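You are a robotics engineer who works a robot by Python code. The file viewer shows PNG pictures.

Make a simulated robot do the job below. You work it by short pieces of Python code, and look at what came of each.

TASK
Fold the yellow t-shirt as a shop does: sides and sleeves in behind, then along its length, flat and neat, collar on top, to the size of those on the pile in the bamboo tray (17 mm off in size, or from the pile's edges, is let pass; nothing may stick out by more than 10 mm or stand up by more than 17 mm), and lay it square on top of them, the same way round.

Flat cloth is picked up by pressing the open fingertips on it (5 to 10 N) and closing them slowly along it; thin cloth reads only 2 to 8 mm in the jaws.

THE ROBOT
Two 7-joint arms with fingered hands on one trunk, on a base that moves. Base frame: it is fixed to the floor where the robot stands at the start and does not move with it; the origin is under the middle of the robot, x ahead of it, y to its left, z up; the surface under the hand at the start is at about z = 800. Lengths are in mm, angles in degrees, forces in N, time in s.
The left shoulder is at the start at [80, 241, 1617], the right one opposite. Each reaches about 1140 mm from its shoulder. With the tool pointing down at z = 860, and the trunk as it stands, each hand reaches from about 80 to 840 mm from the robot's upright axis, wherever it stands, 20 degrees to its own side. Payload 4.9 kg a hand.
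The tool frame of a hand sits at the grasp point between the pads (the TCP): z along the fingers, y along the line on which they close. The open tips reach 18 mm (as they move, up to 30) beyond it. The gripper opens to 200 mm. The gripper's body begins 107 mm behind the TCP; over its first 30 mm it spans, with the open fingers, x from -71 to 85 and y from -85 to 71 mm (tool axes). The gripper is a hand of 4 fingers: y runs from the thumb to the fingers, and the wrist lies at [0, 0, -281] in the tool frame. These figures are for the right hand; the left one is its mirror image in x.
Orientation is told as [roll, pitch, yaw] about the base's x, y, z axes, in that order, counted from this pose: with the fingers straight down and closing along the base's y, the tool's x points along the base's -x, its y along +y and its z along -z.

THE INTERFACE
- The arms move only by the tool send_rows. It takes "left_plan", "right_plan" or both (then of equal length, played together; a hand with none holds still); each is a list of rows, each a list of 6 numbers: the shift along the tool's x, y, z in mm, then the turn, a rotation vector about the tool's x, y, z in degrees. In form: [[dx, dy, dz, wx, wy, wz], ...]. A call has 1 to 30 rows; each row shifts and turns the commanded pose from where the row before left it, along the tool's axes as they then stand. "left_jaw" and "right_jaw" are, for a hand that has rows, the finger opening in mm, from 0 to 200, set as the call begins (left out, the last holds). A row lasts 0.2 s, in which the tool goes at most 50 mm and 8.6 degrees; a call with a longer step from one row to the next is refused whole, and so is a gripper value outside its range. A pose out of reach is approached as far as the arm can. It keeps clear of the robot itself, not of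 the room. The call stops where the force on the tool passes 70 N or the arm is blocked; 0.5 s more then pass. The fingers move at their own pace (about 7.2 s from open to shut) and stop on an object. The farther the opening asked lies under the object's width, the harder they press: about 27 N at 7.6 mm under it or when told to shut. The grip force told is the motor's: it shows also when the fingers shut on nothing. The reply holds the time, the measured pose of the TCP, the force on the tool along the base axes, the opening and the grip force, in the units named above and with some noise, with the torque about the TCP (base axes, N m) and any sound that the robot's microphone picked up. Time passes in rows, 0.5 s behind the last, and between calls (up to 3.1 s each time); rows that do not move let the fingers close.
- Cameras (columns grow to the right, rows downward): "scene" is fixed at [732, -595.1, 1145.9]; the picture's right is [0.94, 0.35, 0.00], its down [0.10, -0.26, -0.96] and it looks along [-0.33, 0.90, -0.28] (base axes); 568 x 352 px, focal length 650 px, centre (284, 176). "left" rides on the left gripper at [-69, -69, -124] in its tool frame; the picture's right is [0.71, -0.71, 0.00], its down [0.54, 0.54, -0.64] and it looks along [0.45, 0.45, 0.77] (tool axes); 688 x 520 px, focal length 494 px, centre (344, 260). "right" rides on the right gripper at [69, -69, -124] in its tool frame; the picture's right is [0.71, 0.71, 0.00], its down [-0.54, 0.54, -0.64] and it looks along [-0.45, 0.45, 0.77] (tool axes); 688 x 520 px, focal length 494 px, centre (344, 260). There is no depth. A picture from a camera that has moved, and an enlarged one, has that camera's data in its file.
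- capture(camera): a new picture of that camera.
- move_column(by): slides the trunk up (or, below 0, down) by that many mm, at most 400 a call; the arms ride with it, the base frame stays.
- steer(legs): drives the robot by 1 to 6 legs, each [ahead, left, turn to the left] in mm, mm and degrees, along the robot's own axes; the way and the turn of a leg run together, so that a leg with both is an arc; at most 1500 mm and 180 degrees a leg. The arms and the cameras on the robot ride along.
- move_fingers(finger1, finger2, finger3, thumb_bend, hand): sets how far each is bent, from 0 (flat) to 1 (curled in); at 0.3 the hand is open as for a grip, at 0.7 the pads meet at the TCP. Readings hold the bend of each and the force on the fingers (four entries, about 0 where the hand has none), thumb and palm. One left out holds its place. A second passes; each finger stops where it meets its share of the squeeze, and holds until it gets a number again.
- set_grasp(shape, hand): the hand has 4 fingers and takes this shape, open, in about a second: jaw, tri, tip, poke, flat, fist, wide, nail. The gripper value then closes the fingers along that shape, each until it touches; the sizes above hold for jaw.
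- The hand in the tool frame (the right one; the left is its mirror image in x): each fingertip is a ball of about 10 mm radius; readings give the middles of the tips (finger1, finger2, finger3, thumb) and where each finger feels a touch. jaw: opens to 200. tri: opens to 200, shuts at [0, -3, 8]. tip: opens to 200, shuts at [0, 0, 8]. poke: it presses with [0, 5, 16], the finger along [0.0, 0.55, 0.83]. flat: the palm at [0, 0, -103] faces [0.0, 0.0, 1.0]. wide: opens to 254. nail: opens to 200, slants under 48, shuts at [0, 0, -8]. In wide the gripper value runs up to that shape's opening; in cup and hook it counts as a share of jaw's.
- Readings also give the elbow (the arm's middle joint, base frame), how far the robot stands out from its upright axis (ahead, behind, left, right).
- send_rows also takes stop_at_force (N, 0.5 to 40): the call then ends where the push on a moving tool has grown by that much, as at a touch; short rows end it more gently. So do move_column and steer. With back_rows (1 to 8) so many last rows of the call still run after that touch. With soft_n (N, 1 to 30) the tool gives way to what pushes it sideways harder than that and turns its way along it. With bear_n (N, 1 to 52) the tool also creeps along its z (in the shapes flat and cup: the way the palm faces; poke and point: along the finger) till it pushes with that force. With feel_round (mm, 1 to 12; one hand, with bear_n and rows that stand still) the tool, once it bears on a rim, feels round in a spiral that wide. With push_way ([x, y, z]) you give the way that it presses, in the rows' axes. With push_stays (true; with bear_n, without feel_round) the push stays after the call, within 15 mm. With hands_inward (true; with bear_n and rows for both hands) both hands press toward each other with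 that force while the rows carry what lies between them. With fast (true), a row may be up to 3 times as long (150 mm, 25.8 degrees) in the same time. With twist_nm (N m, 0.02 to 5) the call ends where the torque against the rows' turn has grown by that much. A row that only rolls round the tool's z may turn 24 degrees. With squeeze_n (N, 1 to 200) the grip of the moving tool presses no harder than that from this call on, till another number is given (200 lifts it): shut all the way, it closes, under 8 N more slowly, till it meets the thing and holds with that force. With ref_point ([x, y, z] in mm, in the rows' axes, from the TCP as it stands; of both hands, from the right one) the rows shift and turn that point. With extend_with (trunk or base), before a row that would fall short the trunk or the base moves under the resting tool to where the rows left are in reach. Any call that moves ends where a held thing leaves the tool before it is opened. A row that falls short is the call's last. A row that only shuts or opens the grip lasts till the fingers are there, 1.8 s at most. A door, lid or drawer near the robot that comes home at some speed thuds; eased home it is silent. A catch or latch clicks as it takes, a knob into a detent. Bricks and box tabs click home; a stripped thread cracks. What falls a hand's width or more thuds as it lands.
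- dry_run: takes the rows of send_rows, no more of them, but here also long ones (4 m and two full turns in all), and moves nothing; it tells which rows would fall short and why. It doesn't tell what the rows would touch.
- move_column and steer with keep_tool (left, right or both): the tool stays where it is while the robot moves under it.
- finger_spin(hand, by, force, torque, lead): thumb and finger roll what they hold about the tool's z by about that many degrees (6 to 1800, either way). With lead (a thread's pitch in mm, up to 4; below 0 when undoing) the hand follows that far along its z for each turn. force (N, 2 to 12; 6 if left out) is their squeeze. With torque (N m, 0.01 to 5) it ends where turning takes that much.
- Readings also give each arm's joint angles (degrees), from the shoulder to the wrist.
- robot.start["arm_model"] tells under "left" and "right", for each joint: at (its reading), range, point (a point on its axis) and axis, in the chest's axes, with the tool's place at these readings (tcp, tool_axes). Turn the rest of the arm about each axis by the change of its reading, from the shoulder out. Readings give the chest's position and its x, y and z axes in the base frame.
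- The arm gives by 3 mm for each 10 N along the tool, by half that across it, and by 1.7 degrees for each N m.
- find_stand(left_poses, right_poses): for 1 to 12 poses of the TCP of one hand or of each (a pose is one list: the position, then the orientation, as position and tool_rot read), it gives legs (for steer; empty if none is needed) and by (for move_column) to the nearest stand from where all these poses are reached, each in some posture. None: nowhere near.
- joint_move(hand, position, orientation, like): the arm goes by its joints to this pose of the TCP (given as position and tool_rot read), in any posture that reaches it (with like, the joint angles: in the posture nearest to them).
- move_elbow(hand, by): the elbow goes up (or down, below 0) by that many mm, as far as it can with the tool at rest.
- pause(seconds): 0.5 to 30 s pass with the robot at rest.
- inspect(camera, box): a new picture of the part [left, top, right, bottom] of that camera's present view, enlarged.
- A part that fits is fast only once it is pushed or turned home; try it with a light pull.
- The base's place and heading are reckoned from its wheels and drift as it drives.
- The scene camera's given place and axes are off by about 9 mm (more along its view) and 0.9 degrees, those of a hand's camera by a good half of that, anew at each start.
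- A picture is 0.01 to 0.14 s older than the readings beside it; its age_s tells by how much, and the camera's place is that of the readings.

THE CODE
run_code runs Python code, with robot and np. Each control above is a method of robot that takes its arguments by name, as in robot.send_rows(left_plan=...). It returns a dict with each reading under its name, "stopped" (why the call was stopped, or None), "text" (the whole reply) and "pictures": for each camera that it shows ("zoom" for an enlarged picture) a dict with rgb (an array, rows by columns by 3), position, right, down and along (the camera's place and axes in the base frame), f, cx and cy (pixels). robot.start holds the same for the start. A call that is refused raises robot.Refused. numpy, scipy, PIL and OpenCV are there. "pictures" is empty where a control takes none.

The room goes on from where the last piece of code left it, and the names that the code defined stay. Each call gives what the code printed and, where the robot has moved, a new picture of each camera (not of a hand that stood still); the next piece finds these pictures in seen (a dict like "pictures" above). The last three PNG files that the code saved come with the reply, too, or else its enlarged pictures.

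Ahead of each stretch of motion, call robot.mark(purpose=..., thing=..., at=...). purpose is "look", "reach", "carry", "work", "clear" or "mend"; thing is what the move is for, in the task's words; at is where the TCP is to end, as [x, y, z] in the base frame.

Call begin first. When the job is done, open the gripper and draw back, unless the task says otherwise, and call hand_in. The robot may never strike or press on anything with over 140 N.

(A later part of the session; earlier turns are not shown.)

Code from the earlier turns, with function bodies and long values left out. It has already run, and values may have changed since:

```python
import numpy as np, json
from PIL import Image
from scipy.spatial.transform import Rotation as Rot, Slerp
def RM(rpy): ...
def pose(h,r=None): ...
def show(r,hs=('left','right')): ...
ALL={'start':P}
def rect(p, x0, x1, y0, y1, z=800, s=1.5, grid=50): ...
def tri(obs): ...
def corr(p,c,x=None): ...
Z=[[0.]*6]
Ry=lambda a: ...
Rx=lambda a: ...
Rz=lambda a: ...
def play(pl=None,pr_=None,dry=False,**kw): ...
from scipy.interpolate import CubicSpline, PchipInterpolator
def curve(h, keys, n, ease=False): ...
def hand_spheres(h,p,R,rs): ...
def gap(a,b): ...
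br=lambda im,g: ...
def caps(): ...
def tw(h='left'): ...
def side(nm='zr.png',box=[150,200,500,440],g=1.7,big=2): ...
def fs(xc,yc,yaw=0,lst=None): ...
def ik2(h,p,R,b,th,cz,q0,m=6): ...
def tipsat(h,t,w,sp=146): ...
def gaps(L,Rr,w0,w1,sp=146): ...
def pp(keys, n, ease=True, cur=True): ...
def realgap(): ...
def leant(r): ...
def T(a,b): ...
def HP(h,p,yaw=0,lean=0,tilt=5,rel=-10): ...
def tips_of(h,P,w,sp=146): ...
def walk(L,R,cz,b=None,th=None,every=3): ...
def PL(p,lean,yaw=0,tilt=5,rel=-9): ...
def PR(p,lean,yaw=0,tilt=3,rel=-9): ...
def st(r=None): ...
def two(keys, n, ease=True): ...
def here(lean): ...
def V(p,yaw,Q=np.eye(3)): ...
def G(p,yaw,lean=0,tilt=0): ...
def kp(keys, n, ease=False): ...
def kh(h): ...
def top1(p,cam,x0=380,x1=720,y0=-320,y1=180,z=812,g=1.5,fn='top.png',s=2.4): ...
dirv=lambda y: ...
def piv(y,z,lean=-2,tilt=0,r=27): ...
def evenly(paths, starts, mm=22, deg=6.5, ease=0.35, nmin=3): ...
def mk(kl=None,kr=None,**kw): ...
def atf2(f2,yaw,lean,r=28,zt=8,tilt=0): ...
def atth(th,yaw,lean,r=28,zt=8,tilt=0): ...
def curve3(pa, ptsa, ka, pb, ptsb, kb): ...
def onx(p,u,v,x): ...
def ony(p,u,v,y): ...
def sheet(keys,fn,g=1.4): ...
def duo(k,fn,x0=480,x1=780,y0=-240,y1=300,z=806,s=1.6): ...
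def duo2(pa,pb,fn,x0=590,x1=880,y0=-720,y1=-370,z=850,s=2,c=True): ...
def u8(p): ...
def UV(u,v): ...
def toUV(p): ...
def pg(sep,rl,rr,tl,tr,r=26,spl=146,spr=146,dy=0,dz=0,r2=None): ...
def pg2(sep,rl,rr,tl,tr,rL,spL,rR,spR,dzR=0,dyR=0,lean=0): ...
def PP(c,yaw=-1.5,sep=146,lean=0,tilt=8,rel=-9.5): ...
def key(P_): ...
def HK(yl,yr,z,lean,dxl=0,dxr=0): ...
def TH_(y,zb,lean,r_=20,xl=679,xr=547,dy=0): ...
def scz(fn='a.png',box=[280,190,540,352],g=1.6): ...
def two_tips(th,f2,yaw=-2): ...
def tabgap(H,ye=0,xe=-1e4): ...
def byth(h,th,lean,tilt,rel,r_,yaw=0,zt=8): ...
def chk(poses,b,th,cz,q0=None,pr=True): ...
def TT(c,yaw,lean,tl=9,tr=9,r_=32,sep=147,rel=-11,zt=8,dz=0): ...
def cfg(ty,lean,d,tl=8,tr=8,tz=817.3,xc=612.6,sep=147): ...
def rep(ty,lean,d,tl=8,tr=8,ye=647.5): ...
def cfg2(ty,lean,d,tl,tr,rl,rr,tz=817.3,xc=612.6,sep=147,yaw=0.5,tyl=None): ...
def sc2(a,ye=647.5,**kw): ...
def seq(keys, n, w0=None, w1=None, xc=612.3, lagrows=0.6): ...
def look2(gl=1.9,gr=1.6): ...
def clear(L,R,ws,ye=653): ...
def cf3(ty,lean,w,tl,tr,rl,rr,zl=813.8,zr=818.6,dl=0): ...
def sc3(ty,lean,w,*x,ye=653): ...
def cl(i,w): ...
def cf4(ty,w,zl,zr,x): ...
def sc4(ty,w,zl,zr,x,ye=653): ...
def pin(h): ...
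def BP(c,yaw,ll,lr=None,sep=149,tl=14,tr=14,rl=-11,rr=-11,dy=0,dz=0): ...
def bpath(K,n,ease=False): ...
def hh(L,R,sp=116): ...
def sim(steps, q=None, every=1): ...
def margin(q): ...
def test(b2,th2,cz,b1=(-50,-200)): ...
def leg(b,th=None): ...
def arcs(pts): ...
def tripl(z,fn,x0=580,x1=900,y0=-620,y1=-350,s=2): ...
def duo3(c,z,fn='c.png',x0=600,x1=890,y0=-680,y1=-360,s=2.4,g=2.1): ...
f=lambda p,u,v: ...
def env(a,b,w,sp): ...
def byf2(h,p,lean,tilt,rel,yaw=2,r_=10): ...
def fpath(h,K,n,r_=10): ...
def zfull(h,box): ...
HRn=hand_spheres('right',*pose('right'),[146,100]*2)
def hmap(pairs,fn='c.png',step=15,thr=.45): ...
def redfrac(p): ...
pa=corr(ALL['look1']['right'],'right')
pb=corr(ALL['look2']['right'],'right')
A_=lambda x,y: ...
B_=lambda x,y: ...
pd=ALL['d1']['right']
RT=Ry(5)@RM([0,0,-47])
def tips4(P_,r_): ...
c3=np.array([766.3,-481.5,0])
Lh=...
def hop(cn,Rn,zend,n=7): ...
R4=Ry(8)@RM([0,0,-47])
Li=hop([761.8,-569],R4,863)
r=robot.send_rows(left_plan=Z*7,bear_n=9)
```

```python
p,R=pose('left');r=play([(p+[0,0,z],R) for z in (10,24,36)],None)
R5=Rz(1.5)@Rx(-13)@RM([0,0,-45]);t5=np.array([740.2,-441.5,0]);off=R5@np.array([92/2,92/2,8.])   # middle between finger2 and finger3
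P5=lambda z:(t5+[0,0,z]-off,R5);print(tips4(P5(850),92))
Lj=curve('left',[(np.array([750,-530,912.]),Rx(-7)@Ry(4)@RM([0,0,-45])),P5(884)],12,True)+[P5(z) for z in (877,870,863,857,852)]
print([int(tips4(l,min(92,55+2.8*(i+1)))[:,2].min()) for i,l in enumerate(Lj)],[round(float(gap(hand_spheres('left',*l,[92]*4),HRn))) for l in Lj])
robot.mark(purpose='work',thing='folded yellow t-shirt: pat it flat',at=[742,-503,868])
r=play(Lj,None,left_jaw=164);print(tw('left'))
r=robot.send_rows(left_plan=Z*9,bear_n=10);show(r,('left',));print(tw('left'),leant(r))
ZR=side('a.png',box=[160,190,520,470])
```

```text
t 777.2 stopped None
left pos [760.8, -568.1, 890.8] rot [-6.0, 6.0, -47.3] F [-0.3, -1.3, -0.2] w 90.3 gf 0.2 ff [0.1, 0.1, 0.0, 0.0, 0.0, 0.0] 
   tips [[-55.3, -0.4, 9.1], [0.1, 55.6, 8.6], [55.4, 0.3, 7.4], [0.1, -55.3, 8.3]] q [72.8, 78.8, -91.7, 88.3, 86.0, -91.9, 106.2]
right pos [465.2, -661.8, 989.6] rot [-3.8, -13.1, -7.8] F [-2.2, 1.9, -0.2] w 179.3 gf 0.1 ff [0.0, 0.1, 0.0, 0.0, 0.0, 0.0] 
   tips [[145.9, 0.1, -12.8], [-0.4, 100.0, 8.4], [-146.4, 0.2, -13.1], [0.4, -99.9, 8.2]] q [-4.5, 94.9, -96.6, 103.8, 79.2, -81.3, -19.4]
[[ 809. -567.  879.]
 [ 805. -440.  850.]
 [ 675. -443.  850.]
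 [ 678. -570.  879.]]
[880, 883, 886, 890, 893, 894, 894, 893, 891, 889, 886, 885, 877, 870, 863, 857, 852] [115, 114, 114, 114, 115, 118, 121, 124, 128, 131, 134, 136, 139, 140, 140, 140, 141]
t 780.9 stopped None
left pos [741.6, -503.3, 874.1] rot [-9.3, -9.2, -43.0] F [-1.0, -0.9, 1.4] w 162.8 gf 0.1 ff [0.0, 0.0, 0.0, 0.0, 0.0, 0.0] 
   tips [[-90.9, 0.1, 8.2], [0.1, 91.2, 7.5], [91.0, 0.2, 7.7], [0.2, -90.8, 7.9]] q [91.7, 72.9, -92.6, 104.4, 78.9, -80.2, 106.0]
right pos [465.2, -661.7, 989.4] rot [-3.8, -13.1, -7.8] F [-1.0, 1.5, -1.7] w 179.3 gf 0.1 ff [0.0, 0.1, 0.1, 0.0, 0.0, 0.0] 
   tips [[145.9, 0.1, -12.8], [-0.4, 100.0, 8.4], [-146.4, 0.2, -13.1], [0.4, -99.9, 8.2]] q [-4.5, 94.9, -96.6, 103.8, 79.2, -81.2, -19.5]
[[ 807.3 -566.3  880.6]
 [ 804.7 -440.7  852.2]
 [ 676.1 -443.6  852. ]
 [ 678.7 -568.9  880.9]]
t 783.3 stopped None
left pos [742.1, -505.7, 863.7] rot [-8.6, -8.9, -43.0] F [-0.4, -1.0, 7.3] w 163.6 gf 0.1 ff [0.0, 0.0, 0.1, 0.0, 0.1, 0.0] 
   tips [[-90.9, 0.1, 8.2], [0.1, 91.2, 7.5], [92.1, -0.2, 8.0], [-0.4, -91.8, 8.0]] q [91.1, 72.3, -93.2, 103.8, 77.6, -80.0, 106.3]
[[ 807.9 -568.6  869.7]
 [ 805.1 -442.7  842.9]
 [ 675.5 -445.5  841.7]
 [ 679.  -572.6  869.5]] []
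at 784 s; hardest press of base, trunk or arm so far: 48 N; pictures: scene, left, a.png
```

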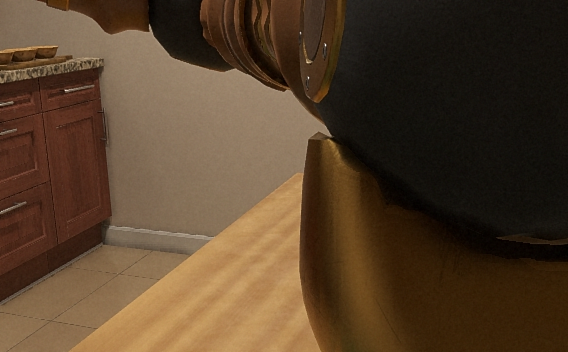

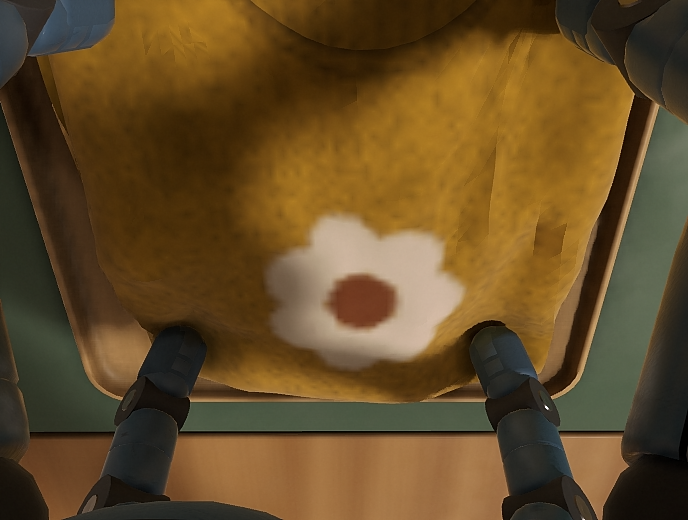

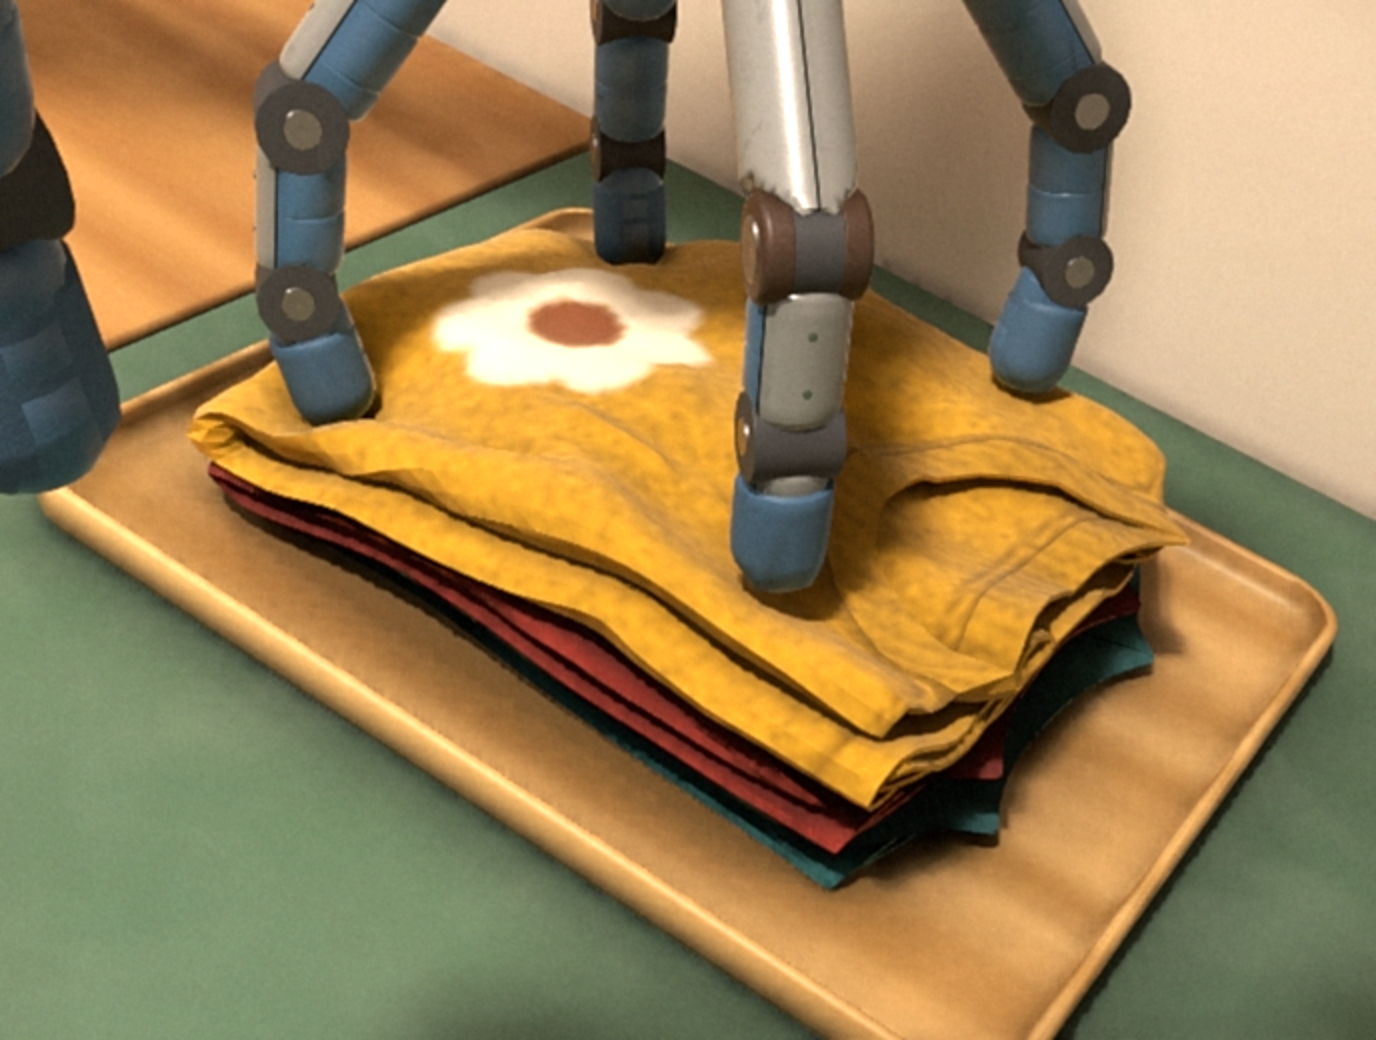

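```python
p,R=pose('left')
robot.mark(purpose='clear',thing='folded yellow t-shirt',at=[690,-560,1025])
Lk=[(p+[0,0,z],R) for z in (9,22)]
pp=Lk[-1][0];Ps=np.array([pp,[748,-520,935],[765,-575,998]]);cs=CubicSpline([0,1,2],Ps,bc_type='natural');sl=Slerp([0,1,2],Rot.from_matrix([R,Rx(-15)@RM([0,0,-39]),Rx(-20)@RM([0,0,-30])]))
Lk+=[(cs(s),sl(s).as_matrix()) for s in np.linspace(0,2,9)[1:]]
r=play(Lk[:3],None);r=play(Lk[3:],None,left_jaw=200);print(leant(r))
WA=zfull('left',[60,0,600,480]);c=caps()
Lg=curve('left',[(np.array([692,-556,1028.]),Rx(-22)@RM([0,0,-38]))],7,True)
print([round(float(gap(hand_spheres('left',*l,[110]*4),HRn))) for l in Lg])
r=play(Lg,None);print(leant(r),r['left_elbow'])
WB=zfull('left',[40,0,520,420]);ALL['wa6']=WA;ALL['wb6']=WB
H6=hmap([(WA,WB)])
br(rect(WA,620,870,-670,-390,z=856,s=3.2,grid=20),1.8).save('a.png')
ZR=side('b.png',box=[160,190,520,470])
```

```text
t 784.9 stopped None
left pos [742.7, -507.7, 894.5] rot [-10.4, -9.3, -41.6] F [-0.9, -2.0, -1.3] w 164.2 gf 0.0 ff [0.0, 0.0, 0.0, 0.0, 0.0, 0.0] 
   tips [[-90.9, 0.1, 8.2], [0.4, 90.7, 8.0], [91.9, 0.1, 9.1], [-0.4, -91.8, 8.0]] q [91.4, 73.1, -90.2, 104.6, 80.4, -81.9, 107.3]
right pos [465.2, -661.9, 989.5] rot [-3.8, -13.1, -7.8] F [-1.4, 1.5, -1.6] w 179.3 gf 0.1 ff [0.1, 0.0, 0.1, 0.0, 0.0, 0.0] 
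   tips [[145.9, 0.1, -12.8], [-0.4, 100.0, 8.4], [-146.4, 0.2, -13.1], [0.4, -99.9, 8.2]] q [-4.4, 94.9, -96.6, 103.8, 79.2, -81.2, -19.5]
t 786.9 stopped None
left pos [765.4, -575.3, 998.3] rot [-17.1, -9.6, -28.2] F [-1.1, -1.9, -0.2] w 199.5 gf 0.0 ff [0.0, 0.1, 0.0, 0.0, 0.1, 0.1] 
   tips [[-110.5, 0.2, 7.9], [0.9, 109.7, 8.1], [110.4, 1.1, 8.7], [-0.1, -109.5, 9.1]] q [84.4, 77.3, -80.6, 101.5, 87.9, -83.9, 123.2]
right pos [465.3, -662.1, 989.3] rot [-3.8, -13.1, -7.8] F [-0.9, 1.0, -1.5] w 179.3 gf 0.0 ff [0.0, 0.0, 0.0, 0.1, 0.0, 0.1] 
   tips [[145.9, 0.1, -12.8], [-0.4, 100.0, 8.4], [-146.4, 0.2, -13.1], [0.4, -99.9, 8.2]] q [-4.5, 94.9, -96.6, 103.8, 79.2, -81.2, -19.4]
[]
[78, 66, 53, 41, 33, 28, 27]
t 788.8 stopped None
left pos [692.0, -555.5, 1027.4] rot [-17.6, -13.5, -36.0] F [0.4, -3.5, -1.2] w 199.5 gf 0.0 ff [0.0, 0.1, 0.0, 0.1, 0.0, 0.0] 
   tips [[-110.5, 0.2, 7.9], [0.9, 109.7, 8.1], [110.4, 1.1, 8.7], [-0.1, -109.5, 9.1]] q [91.9, 77.0, -79.4, 115.3, 90.0, -84.1, 121.0]
right pos [465.3, -661.8, 989.4] rot [-3.8, -13.1, -7.8] F [-1.2, 0.0, -1.9] w 179.3 gf 0.1 ff [0.0, 0.0, 0.0, 0.0, 0.1, 0.0] 
   tips [[145.9, 0.1, -12.8], [-0.4, 100.0, 8.4], [-146.4, 0.2, -13.1], [0.4, -99.9, 8.2]] q [-4.5, 94.9, -96.6, 103.7, 79.2, -81.2, -19.5]
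[] [501.0, -92.0, 1190.0]
     -415 -430 -445 -460 -475 -490 -505 -520 -535 -550 -565 -580 -595 -610 -625 -640
 840    .    .    .    .    .    .    .    .    .    .    .    .    .    .    .    .
 825    .    .    .  840    .  852  859  846  858  855  856  854  850  853    .    .
 810    .  858  861  864  865  867  869  865  862  861  860  860  858  853    .    .
 795    .  860  860  862  863  864  867  866  865  864  862  862  858  854  851    .
 780    .  860  861  862  859  859  862  863  861  859  860  857  857  854  852    .
 765    .  857  857  858    .    .  857  854  855  853  852  853  850  851  852    .
 750    .  855  856  857  855  832  863  853  856  856  854  850  846  849    .    .
 735    .  855    .  857    .  833  866  860  861  861  860  850  849  852    .    .
 720    .  857  858  857  857    .    .  863  862  861  860  858  851  853    .    .
 705    .  858  859    .  855  860  858  859  858  857  857  855  852  849  849    .
 690    .  857  857  856  854  855  856  856  855  854  852  851  850  851  854    .
 675    .  856  855  857  859  856  856  858  859  857  857  855  854  853  853    .
 660    .  856  857  860  860  859  856  857  857  855  853  853  852    .  839    .
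 645    .    .    .    .    .    .    .    .    .    .    .    .    .    .    .    .
pct 5/25/50/75/95/99 [849. 854. 857. 860. 865. 868.]
at 789 s; hardest press of base, trunk or arm so far: 48 N; pictures: scene, left, c.png, a.png, b.png
```

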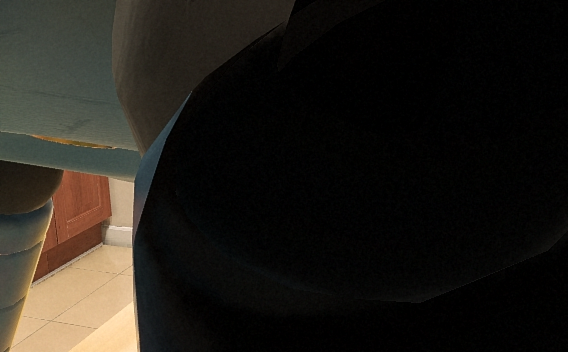

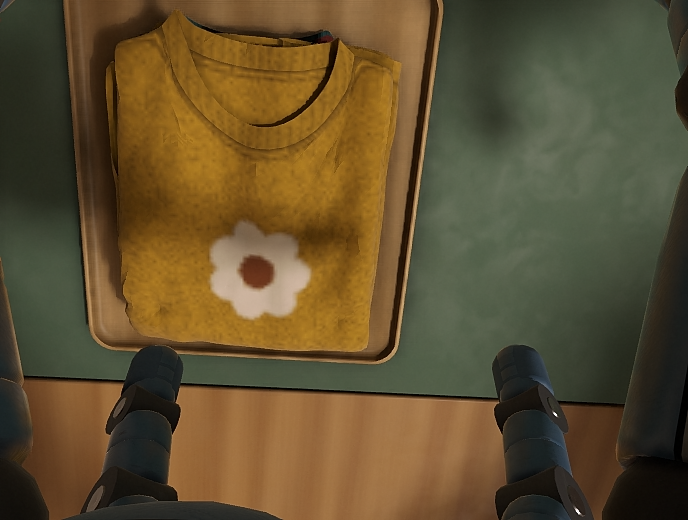

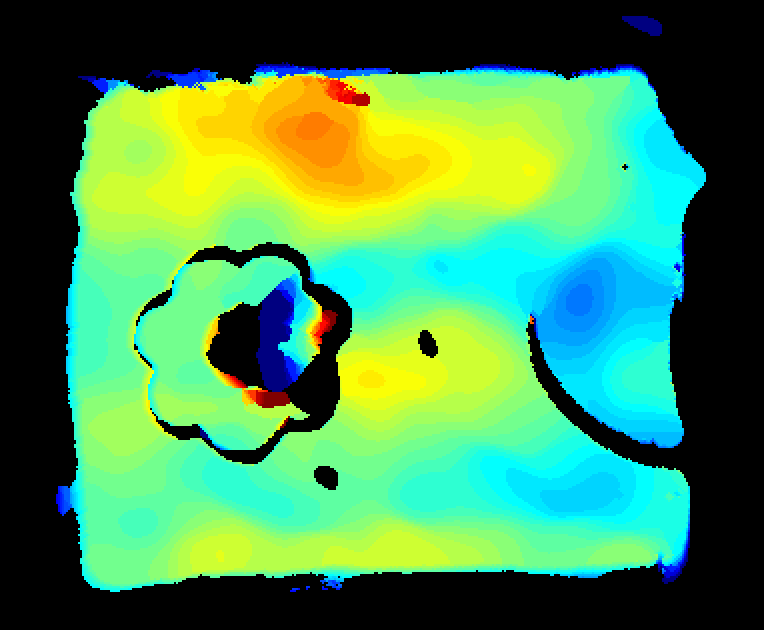

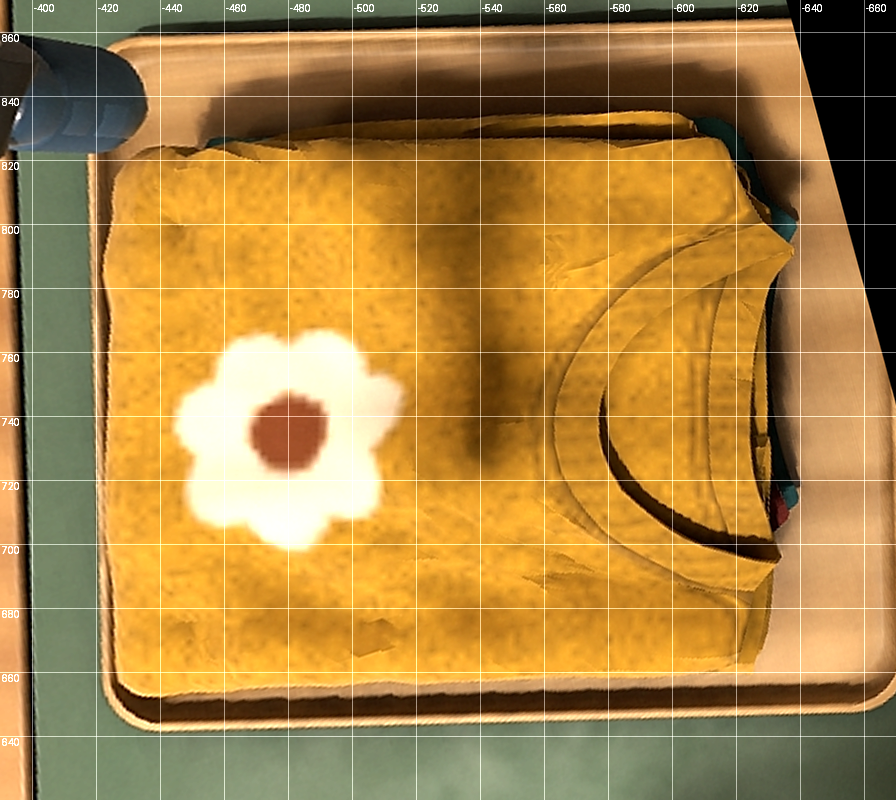

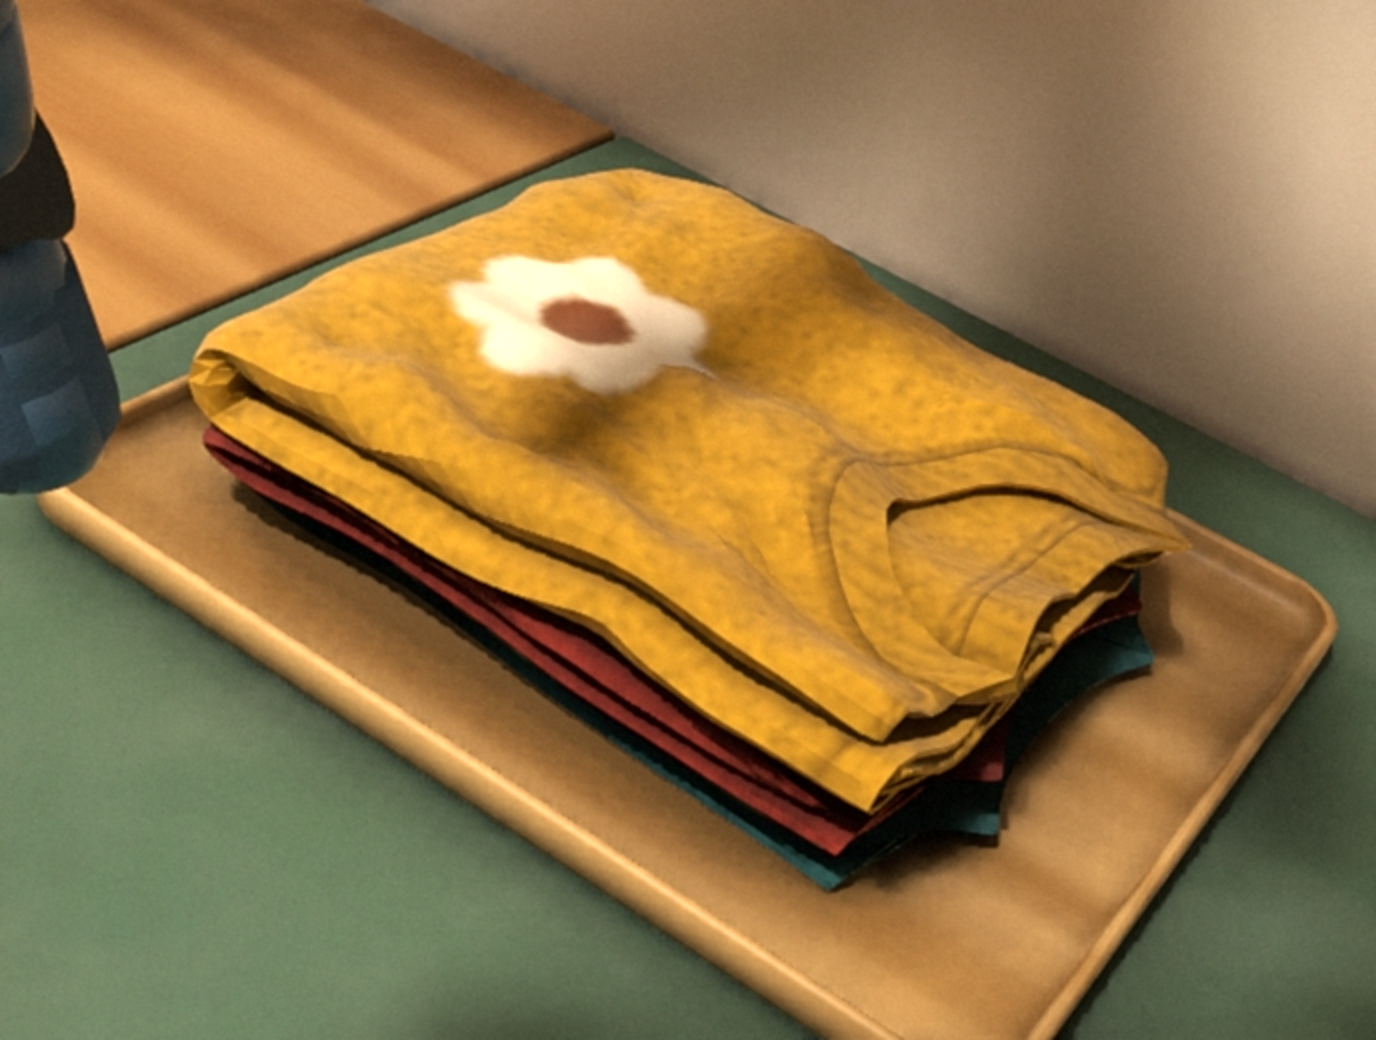

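```python
print(WA['position'],WB['position'],ALL['wa4']['position'])
def strips(ps,x0,x1,z,fn,y0=-650,y1=-410,s=6,g=2.0):
    ims=[br(rect(p,x0,x1,y0,y1,z=z,s=s,grid=10),g) for p in ps]
    im=Image.new('RGB',(ims[0].width,sum(i.height for i in ims)));y=0
    for i in ims: im.paste(i,(0,y));y+=i.height
    im.save(fn)
strips([ALL['wa4'],WA,WB],805,855,845,'a.png')
ZR=zfull('right',[190,220,490,450])
strips([WA,WB,ZR],630,680,845,'b.png')
```

```text
[ 789.95625988 -622.50667784 1146.61977806] [ 702.2770577  -598.3268343  1178.57172463] [ 857.58521291 -704.93427056 1131.41472867]
at 789 s; hardest press of base, trunk or arm so far: 48 N; pictures: a.png, b.png
```

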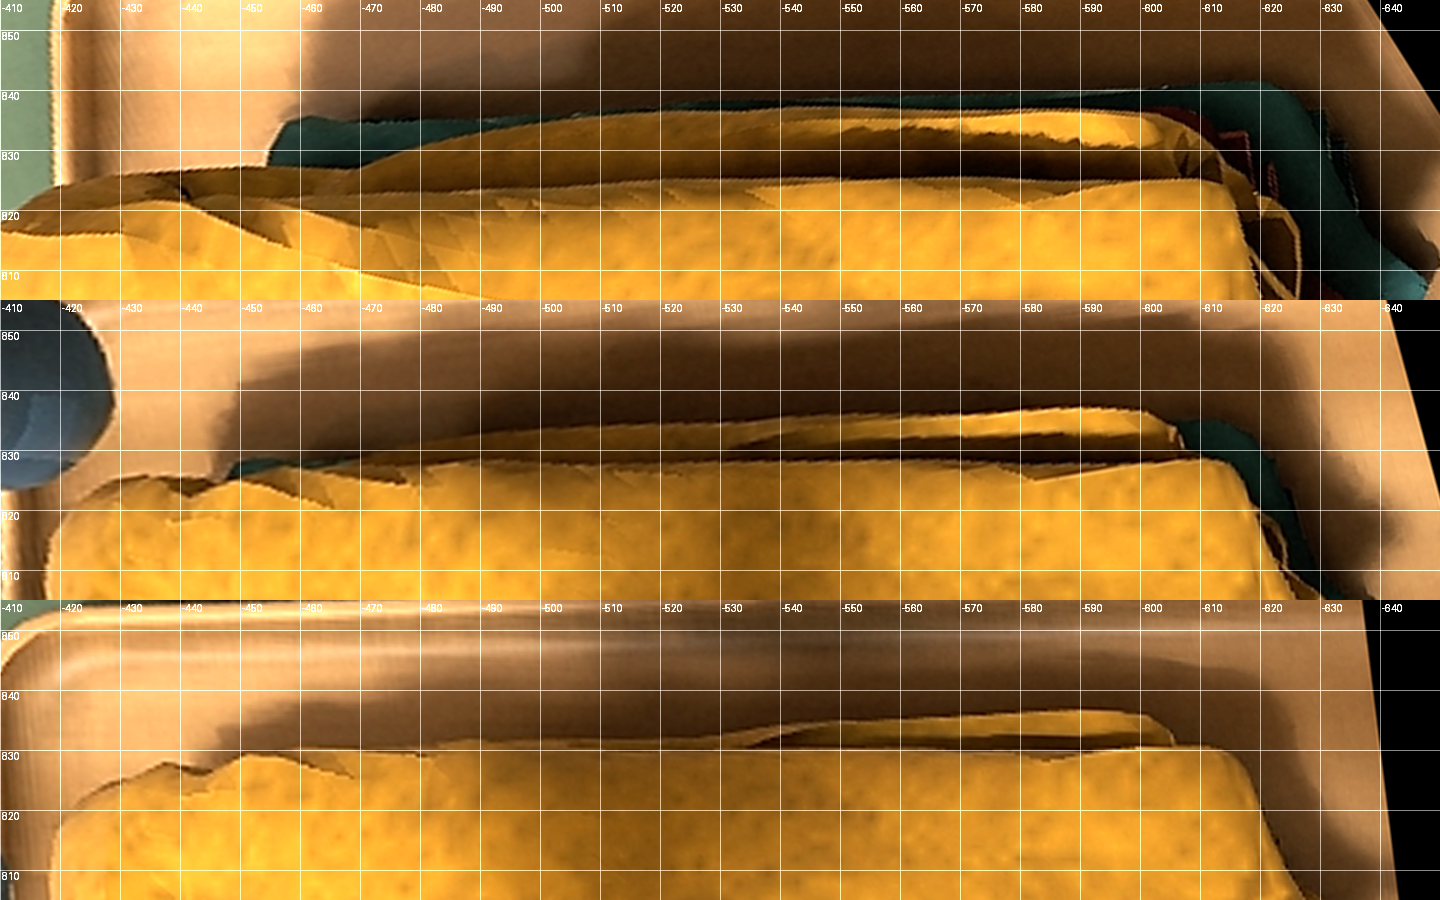

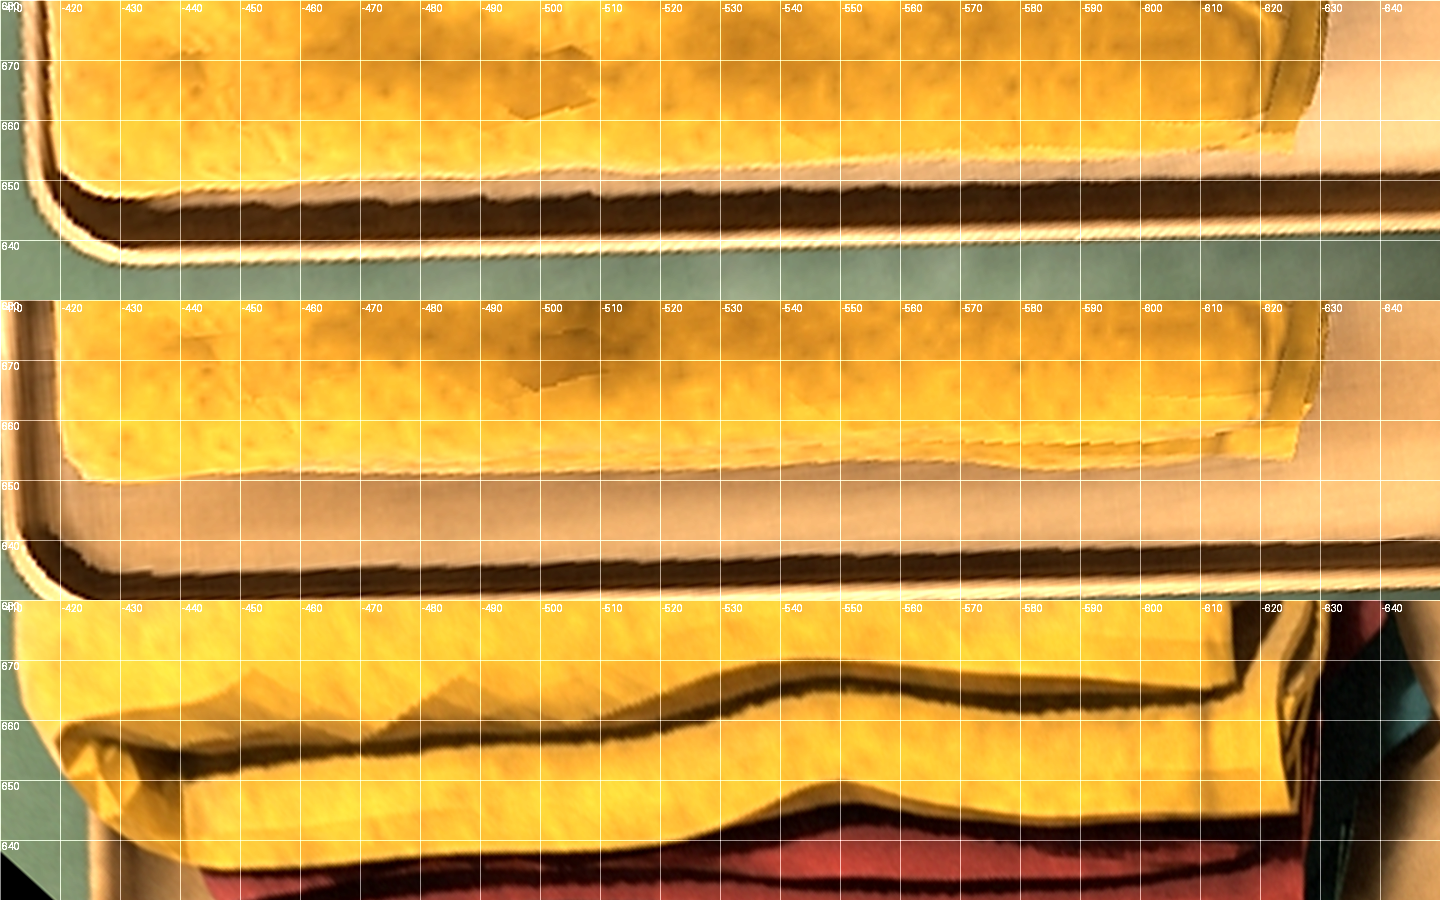

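```python
RS=Ry(-3)@RM([0,0,1.5]);cs_=np.array([741.6,-513,0]);print(tips4((cs_+[0,0,864],RS),63))
Lm=curve('left',[(np.array([728,-524,950.]),Rx(-8)@RM([0,0,-14])),(cs_+[0,0,897],RS)],16,True)+[(cs_+[0,0,z],RS) for z in (890.,883.,876.,870.,866.,864.)]
print([round(float(gap(hand_spheres('left',*l,[max(63,110-2.8*i)]*4),HRn))) for i,l in enumerate(Lm)])
robot.mark(purpose='work',thing='folded yellow t-shirt: smooth it flat',at=[744,-513,864])
r=play(Lm,None,left_jaw=106);print(tw('left'),leant(r))
p0=robot.capture(camera='left')['pictures']['left']
p,R=pose('left')
r=play([(p+[dx,0,0],R) for dx in (.8,1.6,2.5,2.5)],None,left_jaw=124);print(tw('left'))
p1=robot.capture(camera='left')['pictures']['left']
im=Image.new('RGB',(1376,520));im.paste(br(Image.fromarray(p0['rgb']),2),(0,0));im.paste(br(Image.fromarray(p1['rgb']),2),(688,0));im.save('a.png')
ZR=side('b.png',box=[160,190,520,470])
```

```text
[[ 805. -511.  859.]
 [ 740. -450.  856.]
 [ 679. -515.  853.]
 [ 744. -576.  856.]]
[28, 35, 44, 55, 66, 80, 95, 106, 115, 123, 131, 136, 135, 134, 134, 133, 134, 135, 136, 138, 139, 139]
t 793.5 stopped None
left pos [741.3, -513.6, 864.0] rot [-0.5, -3.0, 1.4] F [-0.7, -0.8, 0.9] w 105.4 gf 0.1 ff [0.1, 0.0, 0.0, 0.0, 0.0, 0.1] 
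   tips [[-61.9, -0.4, 7.9], [-0.6, 63.1, 8.3], [61.6, -0.6, 7.4], [0.4, -63.5, 8.0]] q [84.4, 75.0, -94.7, 104.3, 71.4, -87.5, 159.5]
right pos [465.2, -661.8, 989.4] rot [-3.8, -13.1, -7.8] F [-1.3, 0.5, -1.6] w 179.3 gf 0.0 ff [0.0, 0.0, 0.1, 0.0, 0.0, 0.1] 
   tips [[145.9, 0.1, -12.8], [-0.4, 100.0, 8.4], [-146.4, 0.2, -13.1], [0.4, -99.9, 8.2]] q [-4.5, 94.8, -96.7, 103.8, 79.1, -81.2, -19.4]
[[ 803.5 -512.5  859.4]
 [ 740.8 -450.6  855.2]
 [ 680.2 -515.8  853.4]
 [ 742.8 -577.1  856.5]] []
t 795.7 stopped None
left pos [743.7, -512.7, 864.2] rot [-0.4, -3.0, 1.5] F [-1.4, -0.2, 0.0] w 124.5 gf 0.1 ff [0.0, 0.0, 0.0, 0.0, 0.0, 0.0] 
   tips [[-73.0, 0.0, 8.2], [-0.1, 70.9, 7.7], [73.2, 0.3, 7.4], [0.0, -71.8, 7.9]] q [84.2, 75.8, -95.3, 103.9, 72.1, -86.9, 159.5]
right pos [465.3, -661.7, 989.4] rot [-3.8, -13.1, -7.8] F [-1.3, 0.5, -1.5] w 179.3 gf 0.0 ff [0.1, 0.1, 0.0, 0.0, 0.1, 0.0] 
   tips [[145.9, 0.1, -12.8], [-0.4, 100.0, 8.4], [-146.4, 0.2, -13.1], [0.4, -99.9, 8.2]] q [-4.5, 94.9, -96.6, 103.8, 79.2, -81.2, -19.4]
[[ 817.  -510.8  859.8]
 [ 742.4 -441.9  856. ]
 [ 671.  -514.4  853. ]
 [ 746.  -584.5  856.8]]
at 796 s; hardest press of base, trunk or arm so far: 48 N; pictures: scene, left, a.png, b.png
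```

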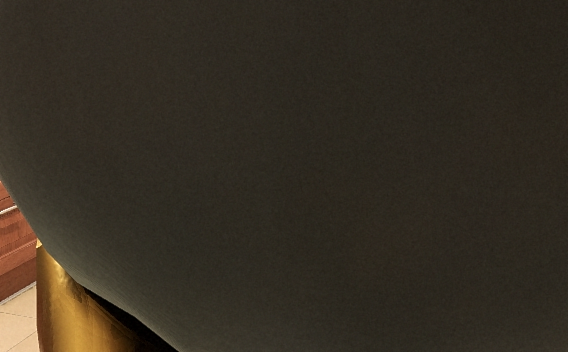

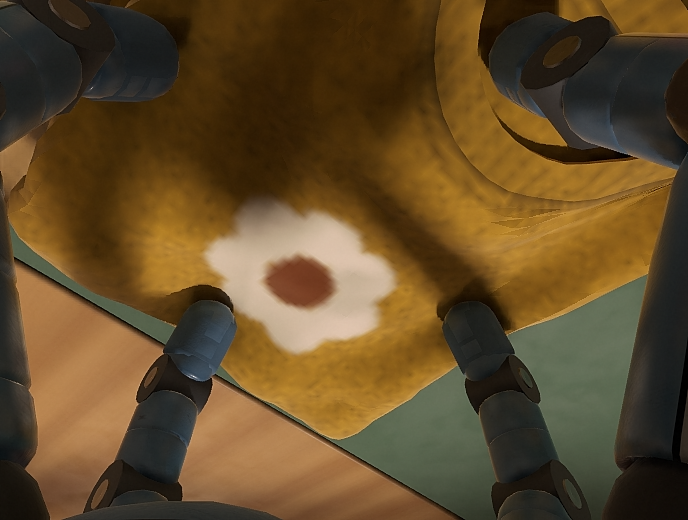

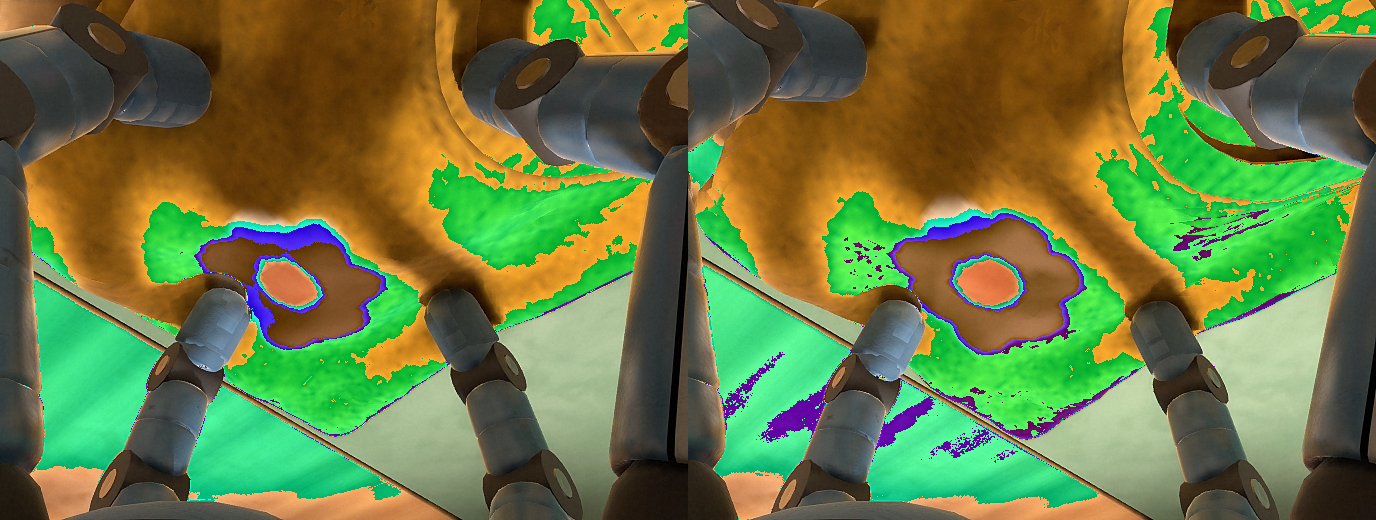

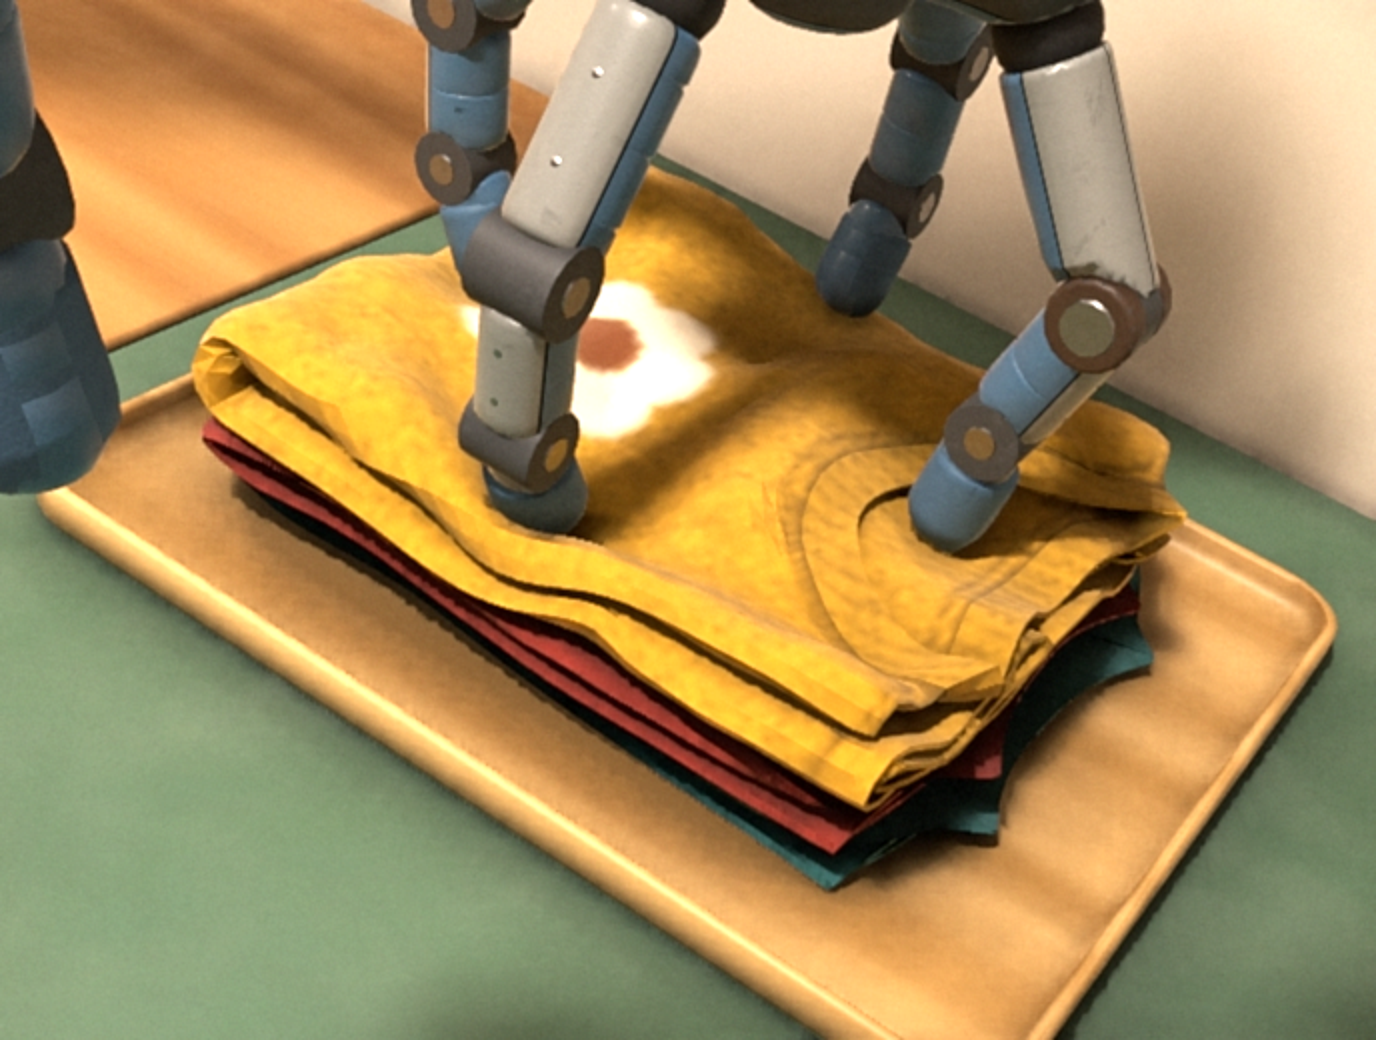

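```python
p,R=pose('left')
robot.mark(purpose='look',thing='folded yellow t-shirt: its far edge',at=[806,-578,965])
Ln=[(p+[.3*i,0,z],R) for i,z in enumerate((6,14,24,36))]
Ps=np.array([Ln[-1][0],[772,-540,935],[806,-578,965]]);cs=CubicSpline([0,1,2],Ps,bc_type='natural');sl=Slerp([0,1,2],Rot.from_matrix([R,Rx(-9)@RM([0,0,-16]),Rx(-20)@Ry(2)@RM([0,0,-30])]))
Ln+=[(cs(s),sl(s).as_matrix()) for s in np.linspace(0,2,9)[1:]]
r=play(Ln,None);print(leant(r),tw('left'))
WC=zfull('left',[100,0,688,440]);print(WC['position']);ALL['wc7']=WC
strips([ALL['wa4'],WA,WC],805,855,848,'a.png')
ZR2=zfull('right',[190,220,490,450]);ZR0=ALL['zr5']
strips([ZR0,ZR2],625,690,845,'b.png')
br(rect(WC,620,870,-670,-390,z=856,s=3.2,grid=20),1.8).save('c.png')
```

```text
t 798.6 stopped None
left pos [805.9, -578.7, 964.5] rot [-18.4, -7.9, -29.4] F [-0.4, -3.1, 1.2] w 124.1 gf 0.1 ff [0.1, 0.0, 0.1, 0.0, 0.0, 0.0] 
   tips [[-72.7, -0.2, 8.5], [0.0, 72.1, 7.6], [72.1, 1.6, 7.1], [0.0, -71.8, 7.9]] q [80.6, 76.4, -81.8, 91.0, 89.3, -82.8, 115.3]
right pos [465.4, -661.9, 989.3] rot [-3.8, -13.1, -7.8] F [-1.7, 0.9, -1.4] w 179.3 gf 0.0 ff [0.0, 0.1, 0.1, 0.1, 0.1, 0.1] 
   tips [[145.9, 0.1, -12.8], [-0.4, 100.0, 8.4], [-146.4, 0.2, -13.1], [0.4, -99.9, 8.2]] q [-4.5, 94.9, -96.6, 103.9, 79.2, -81.3, -19.4]
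[] [[ 868.2 -617.1  966.6]
 [ 841.9 -523.2  934.8]
 [ 744.2 -544.8  947.4]
 [ 769.4 -639.2  979.5]]
[ 834.7850393  -625.85734795 1111.99052891]
at 799 s; hardest press of base, trunk or arm so far: 48 N; pictures: scene, left, a.png, b.png, c.png
```

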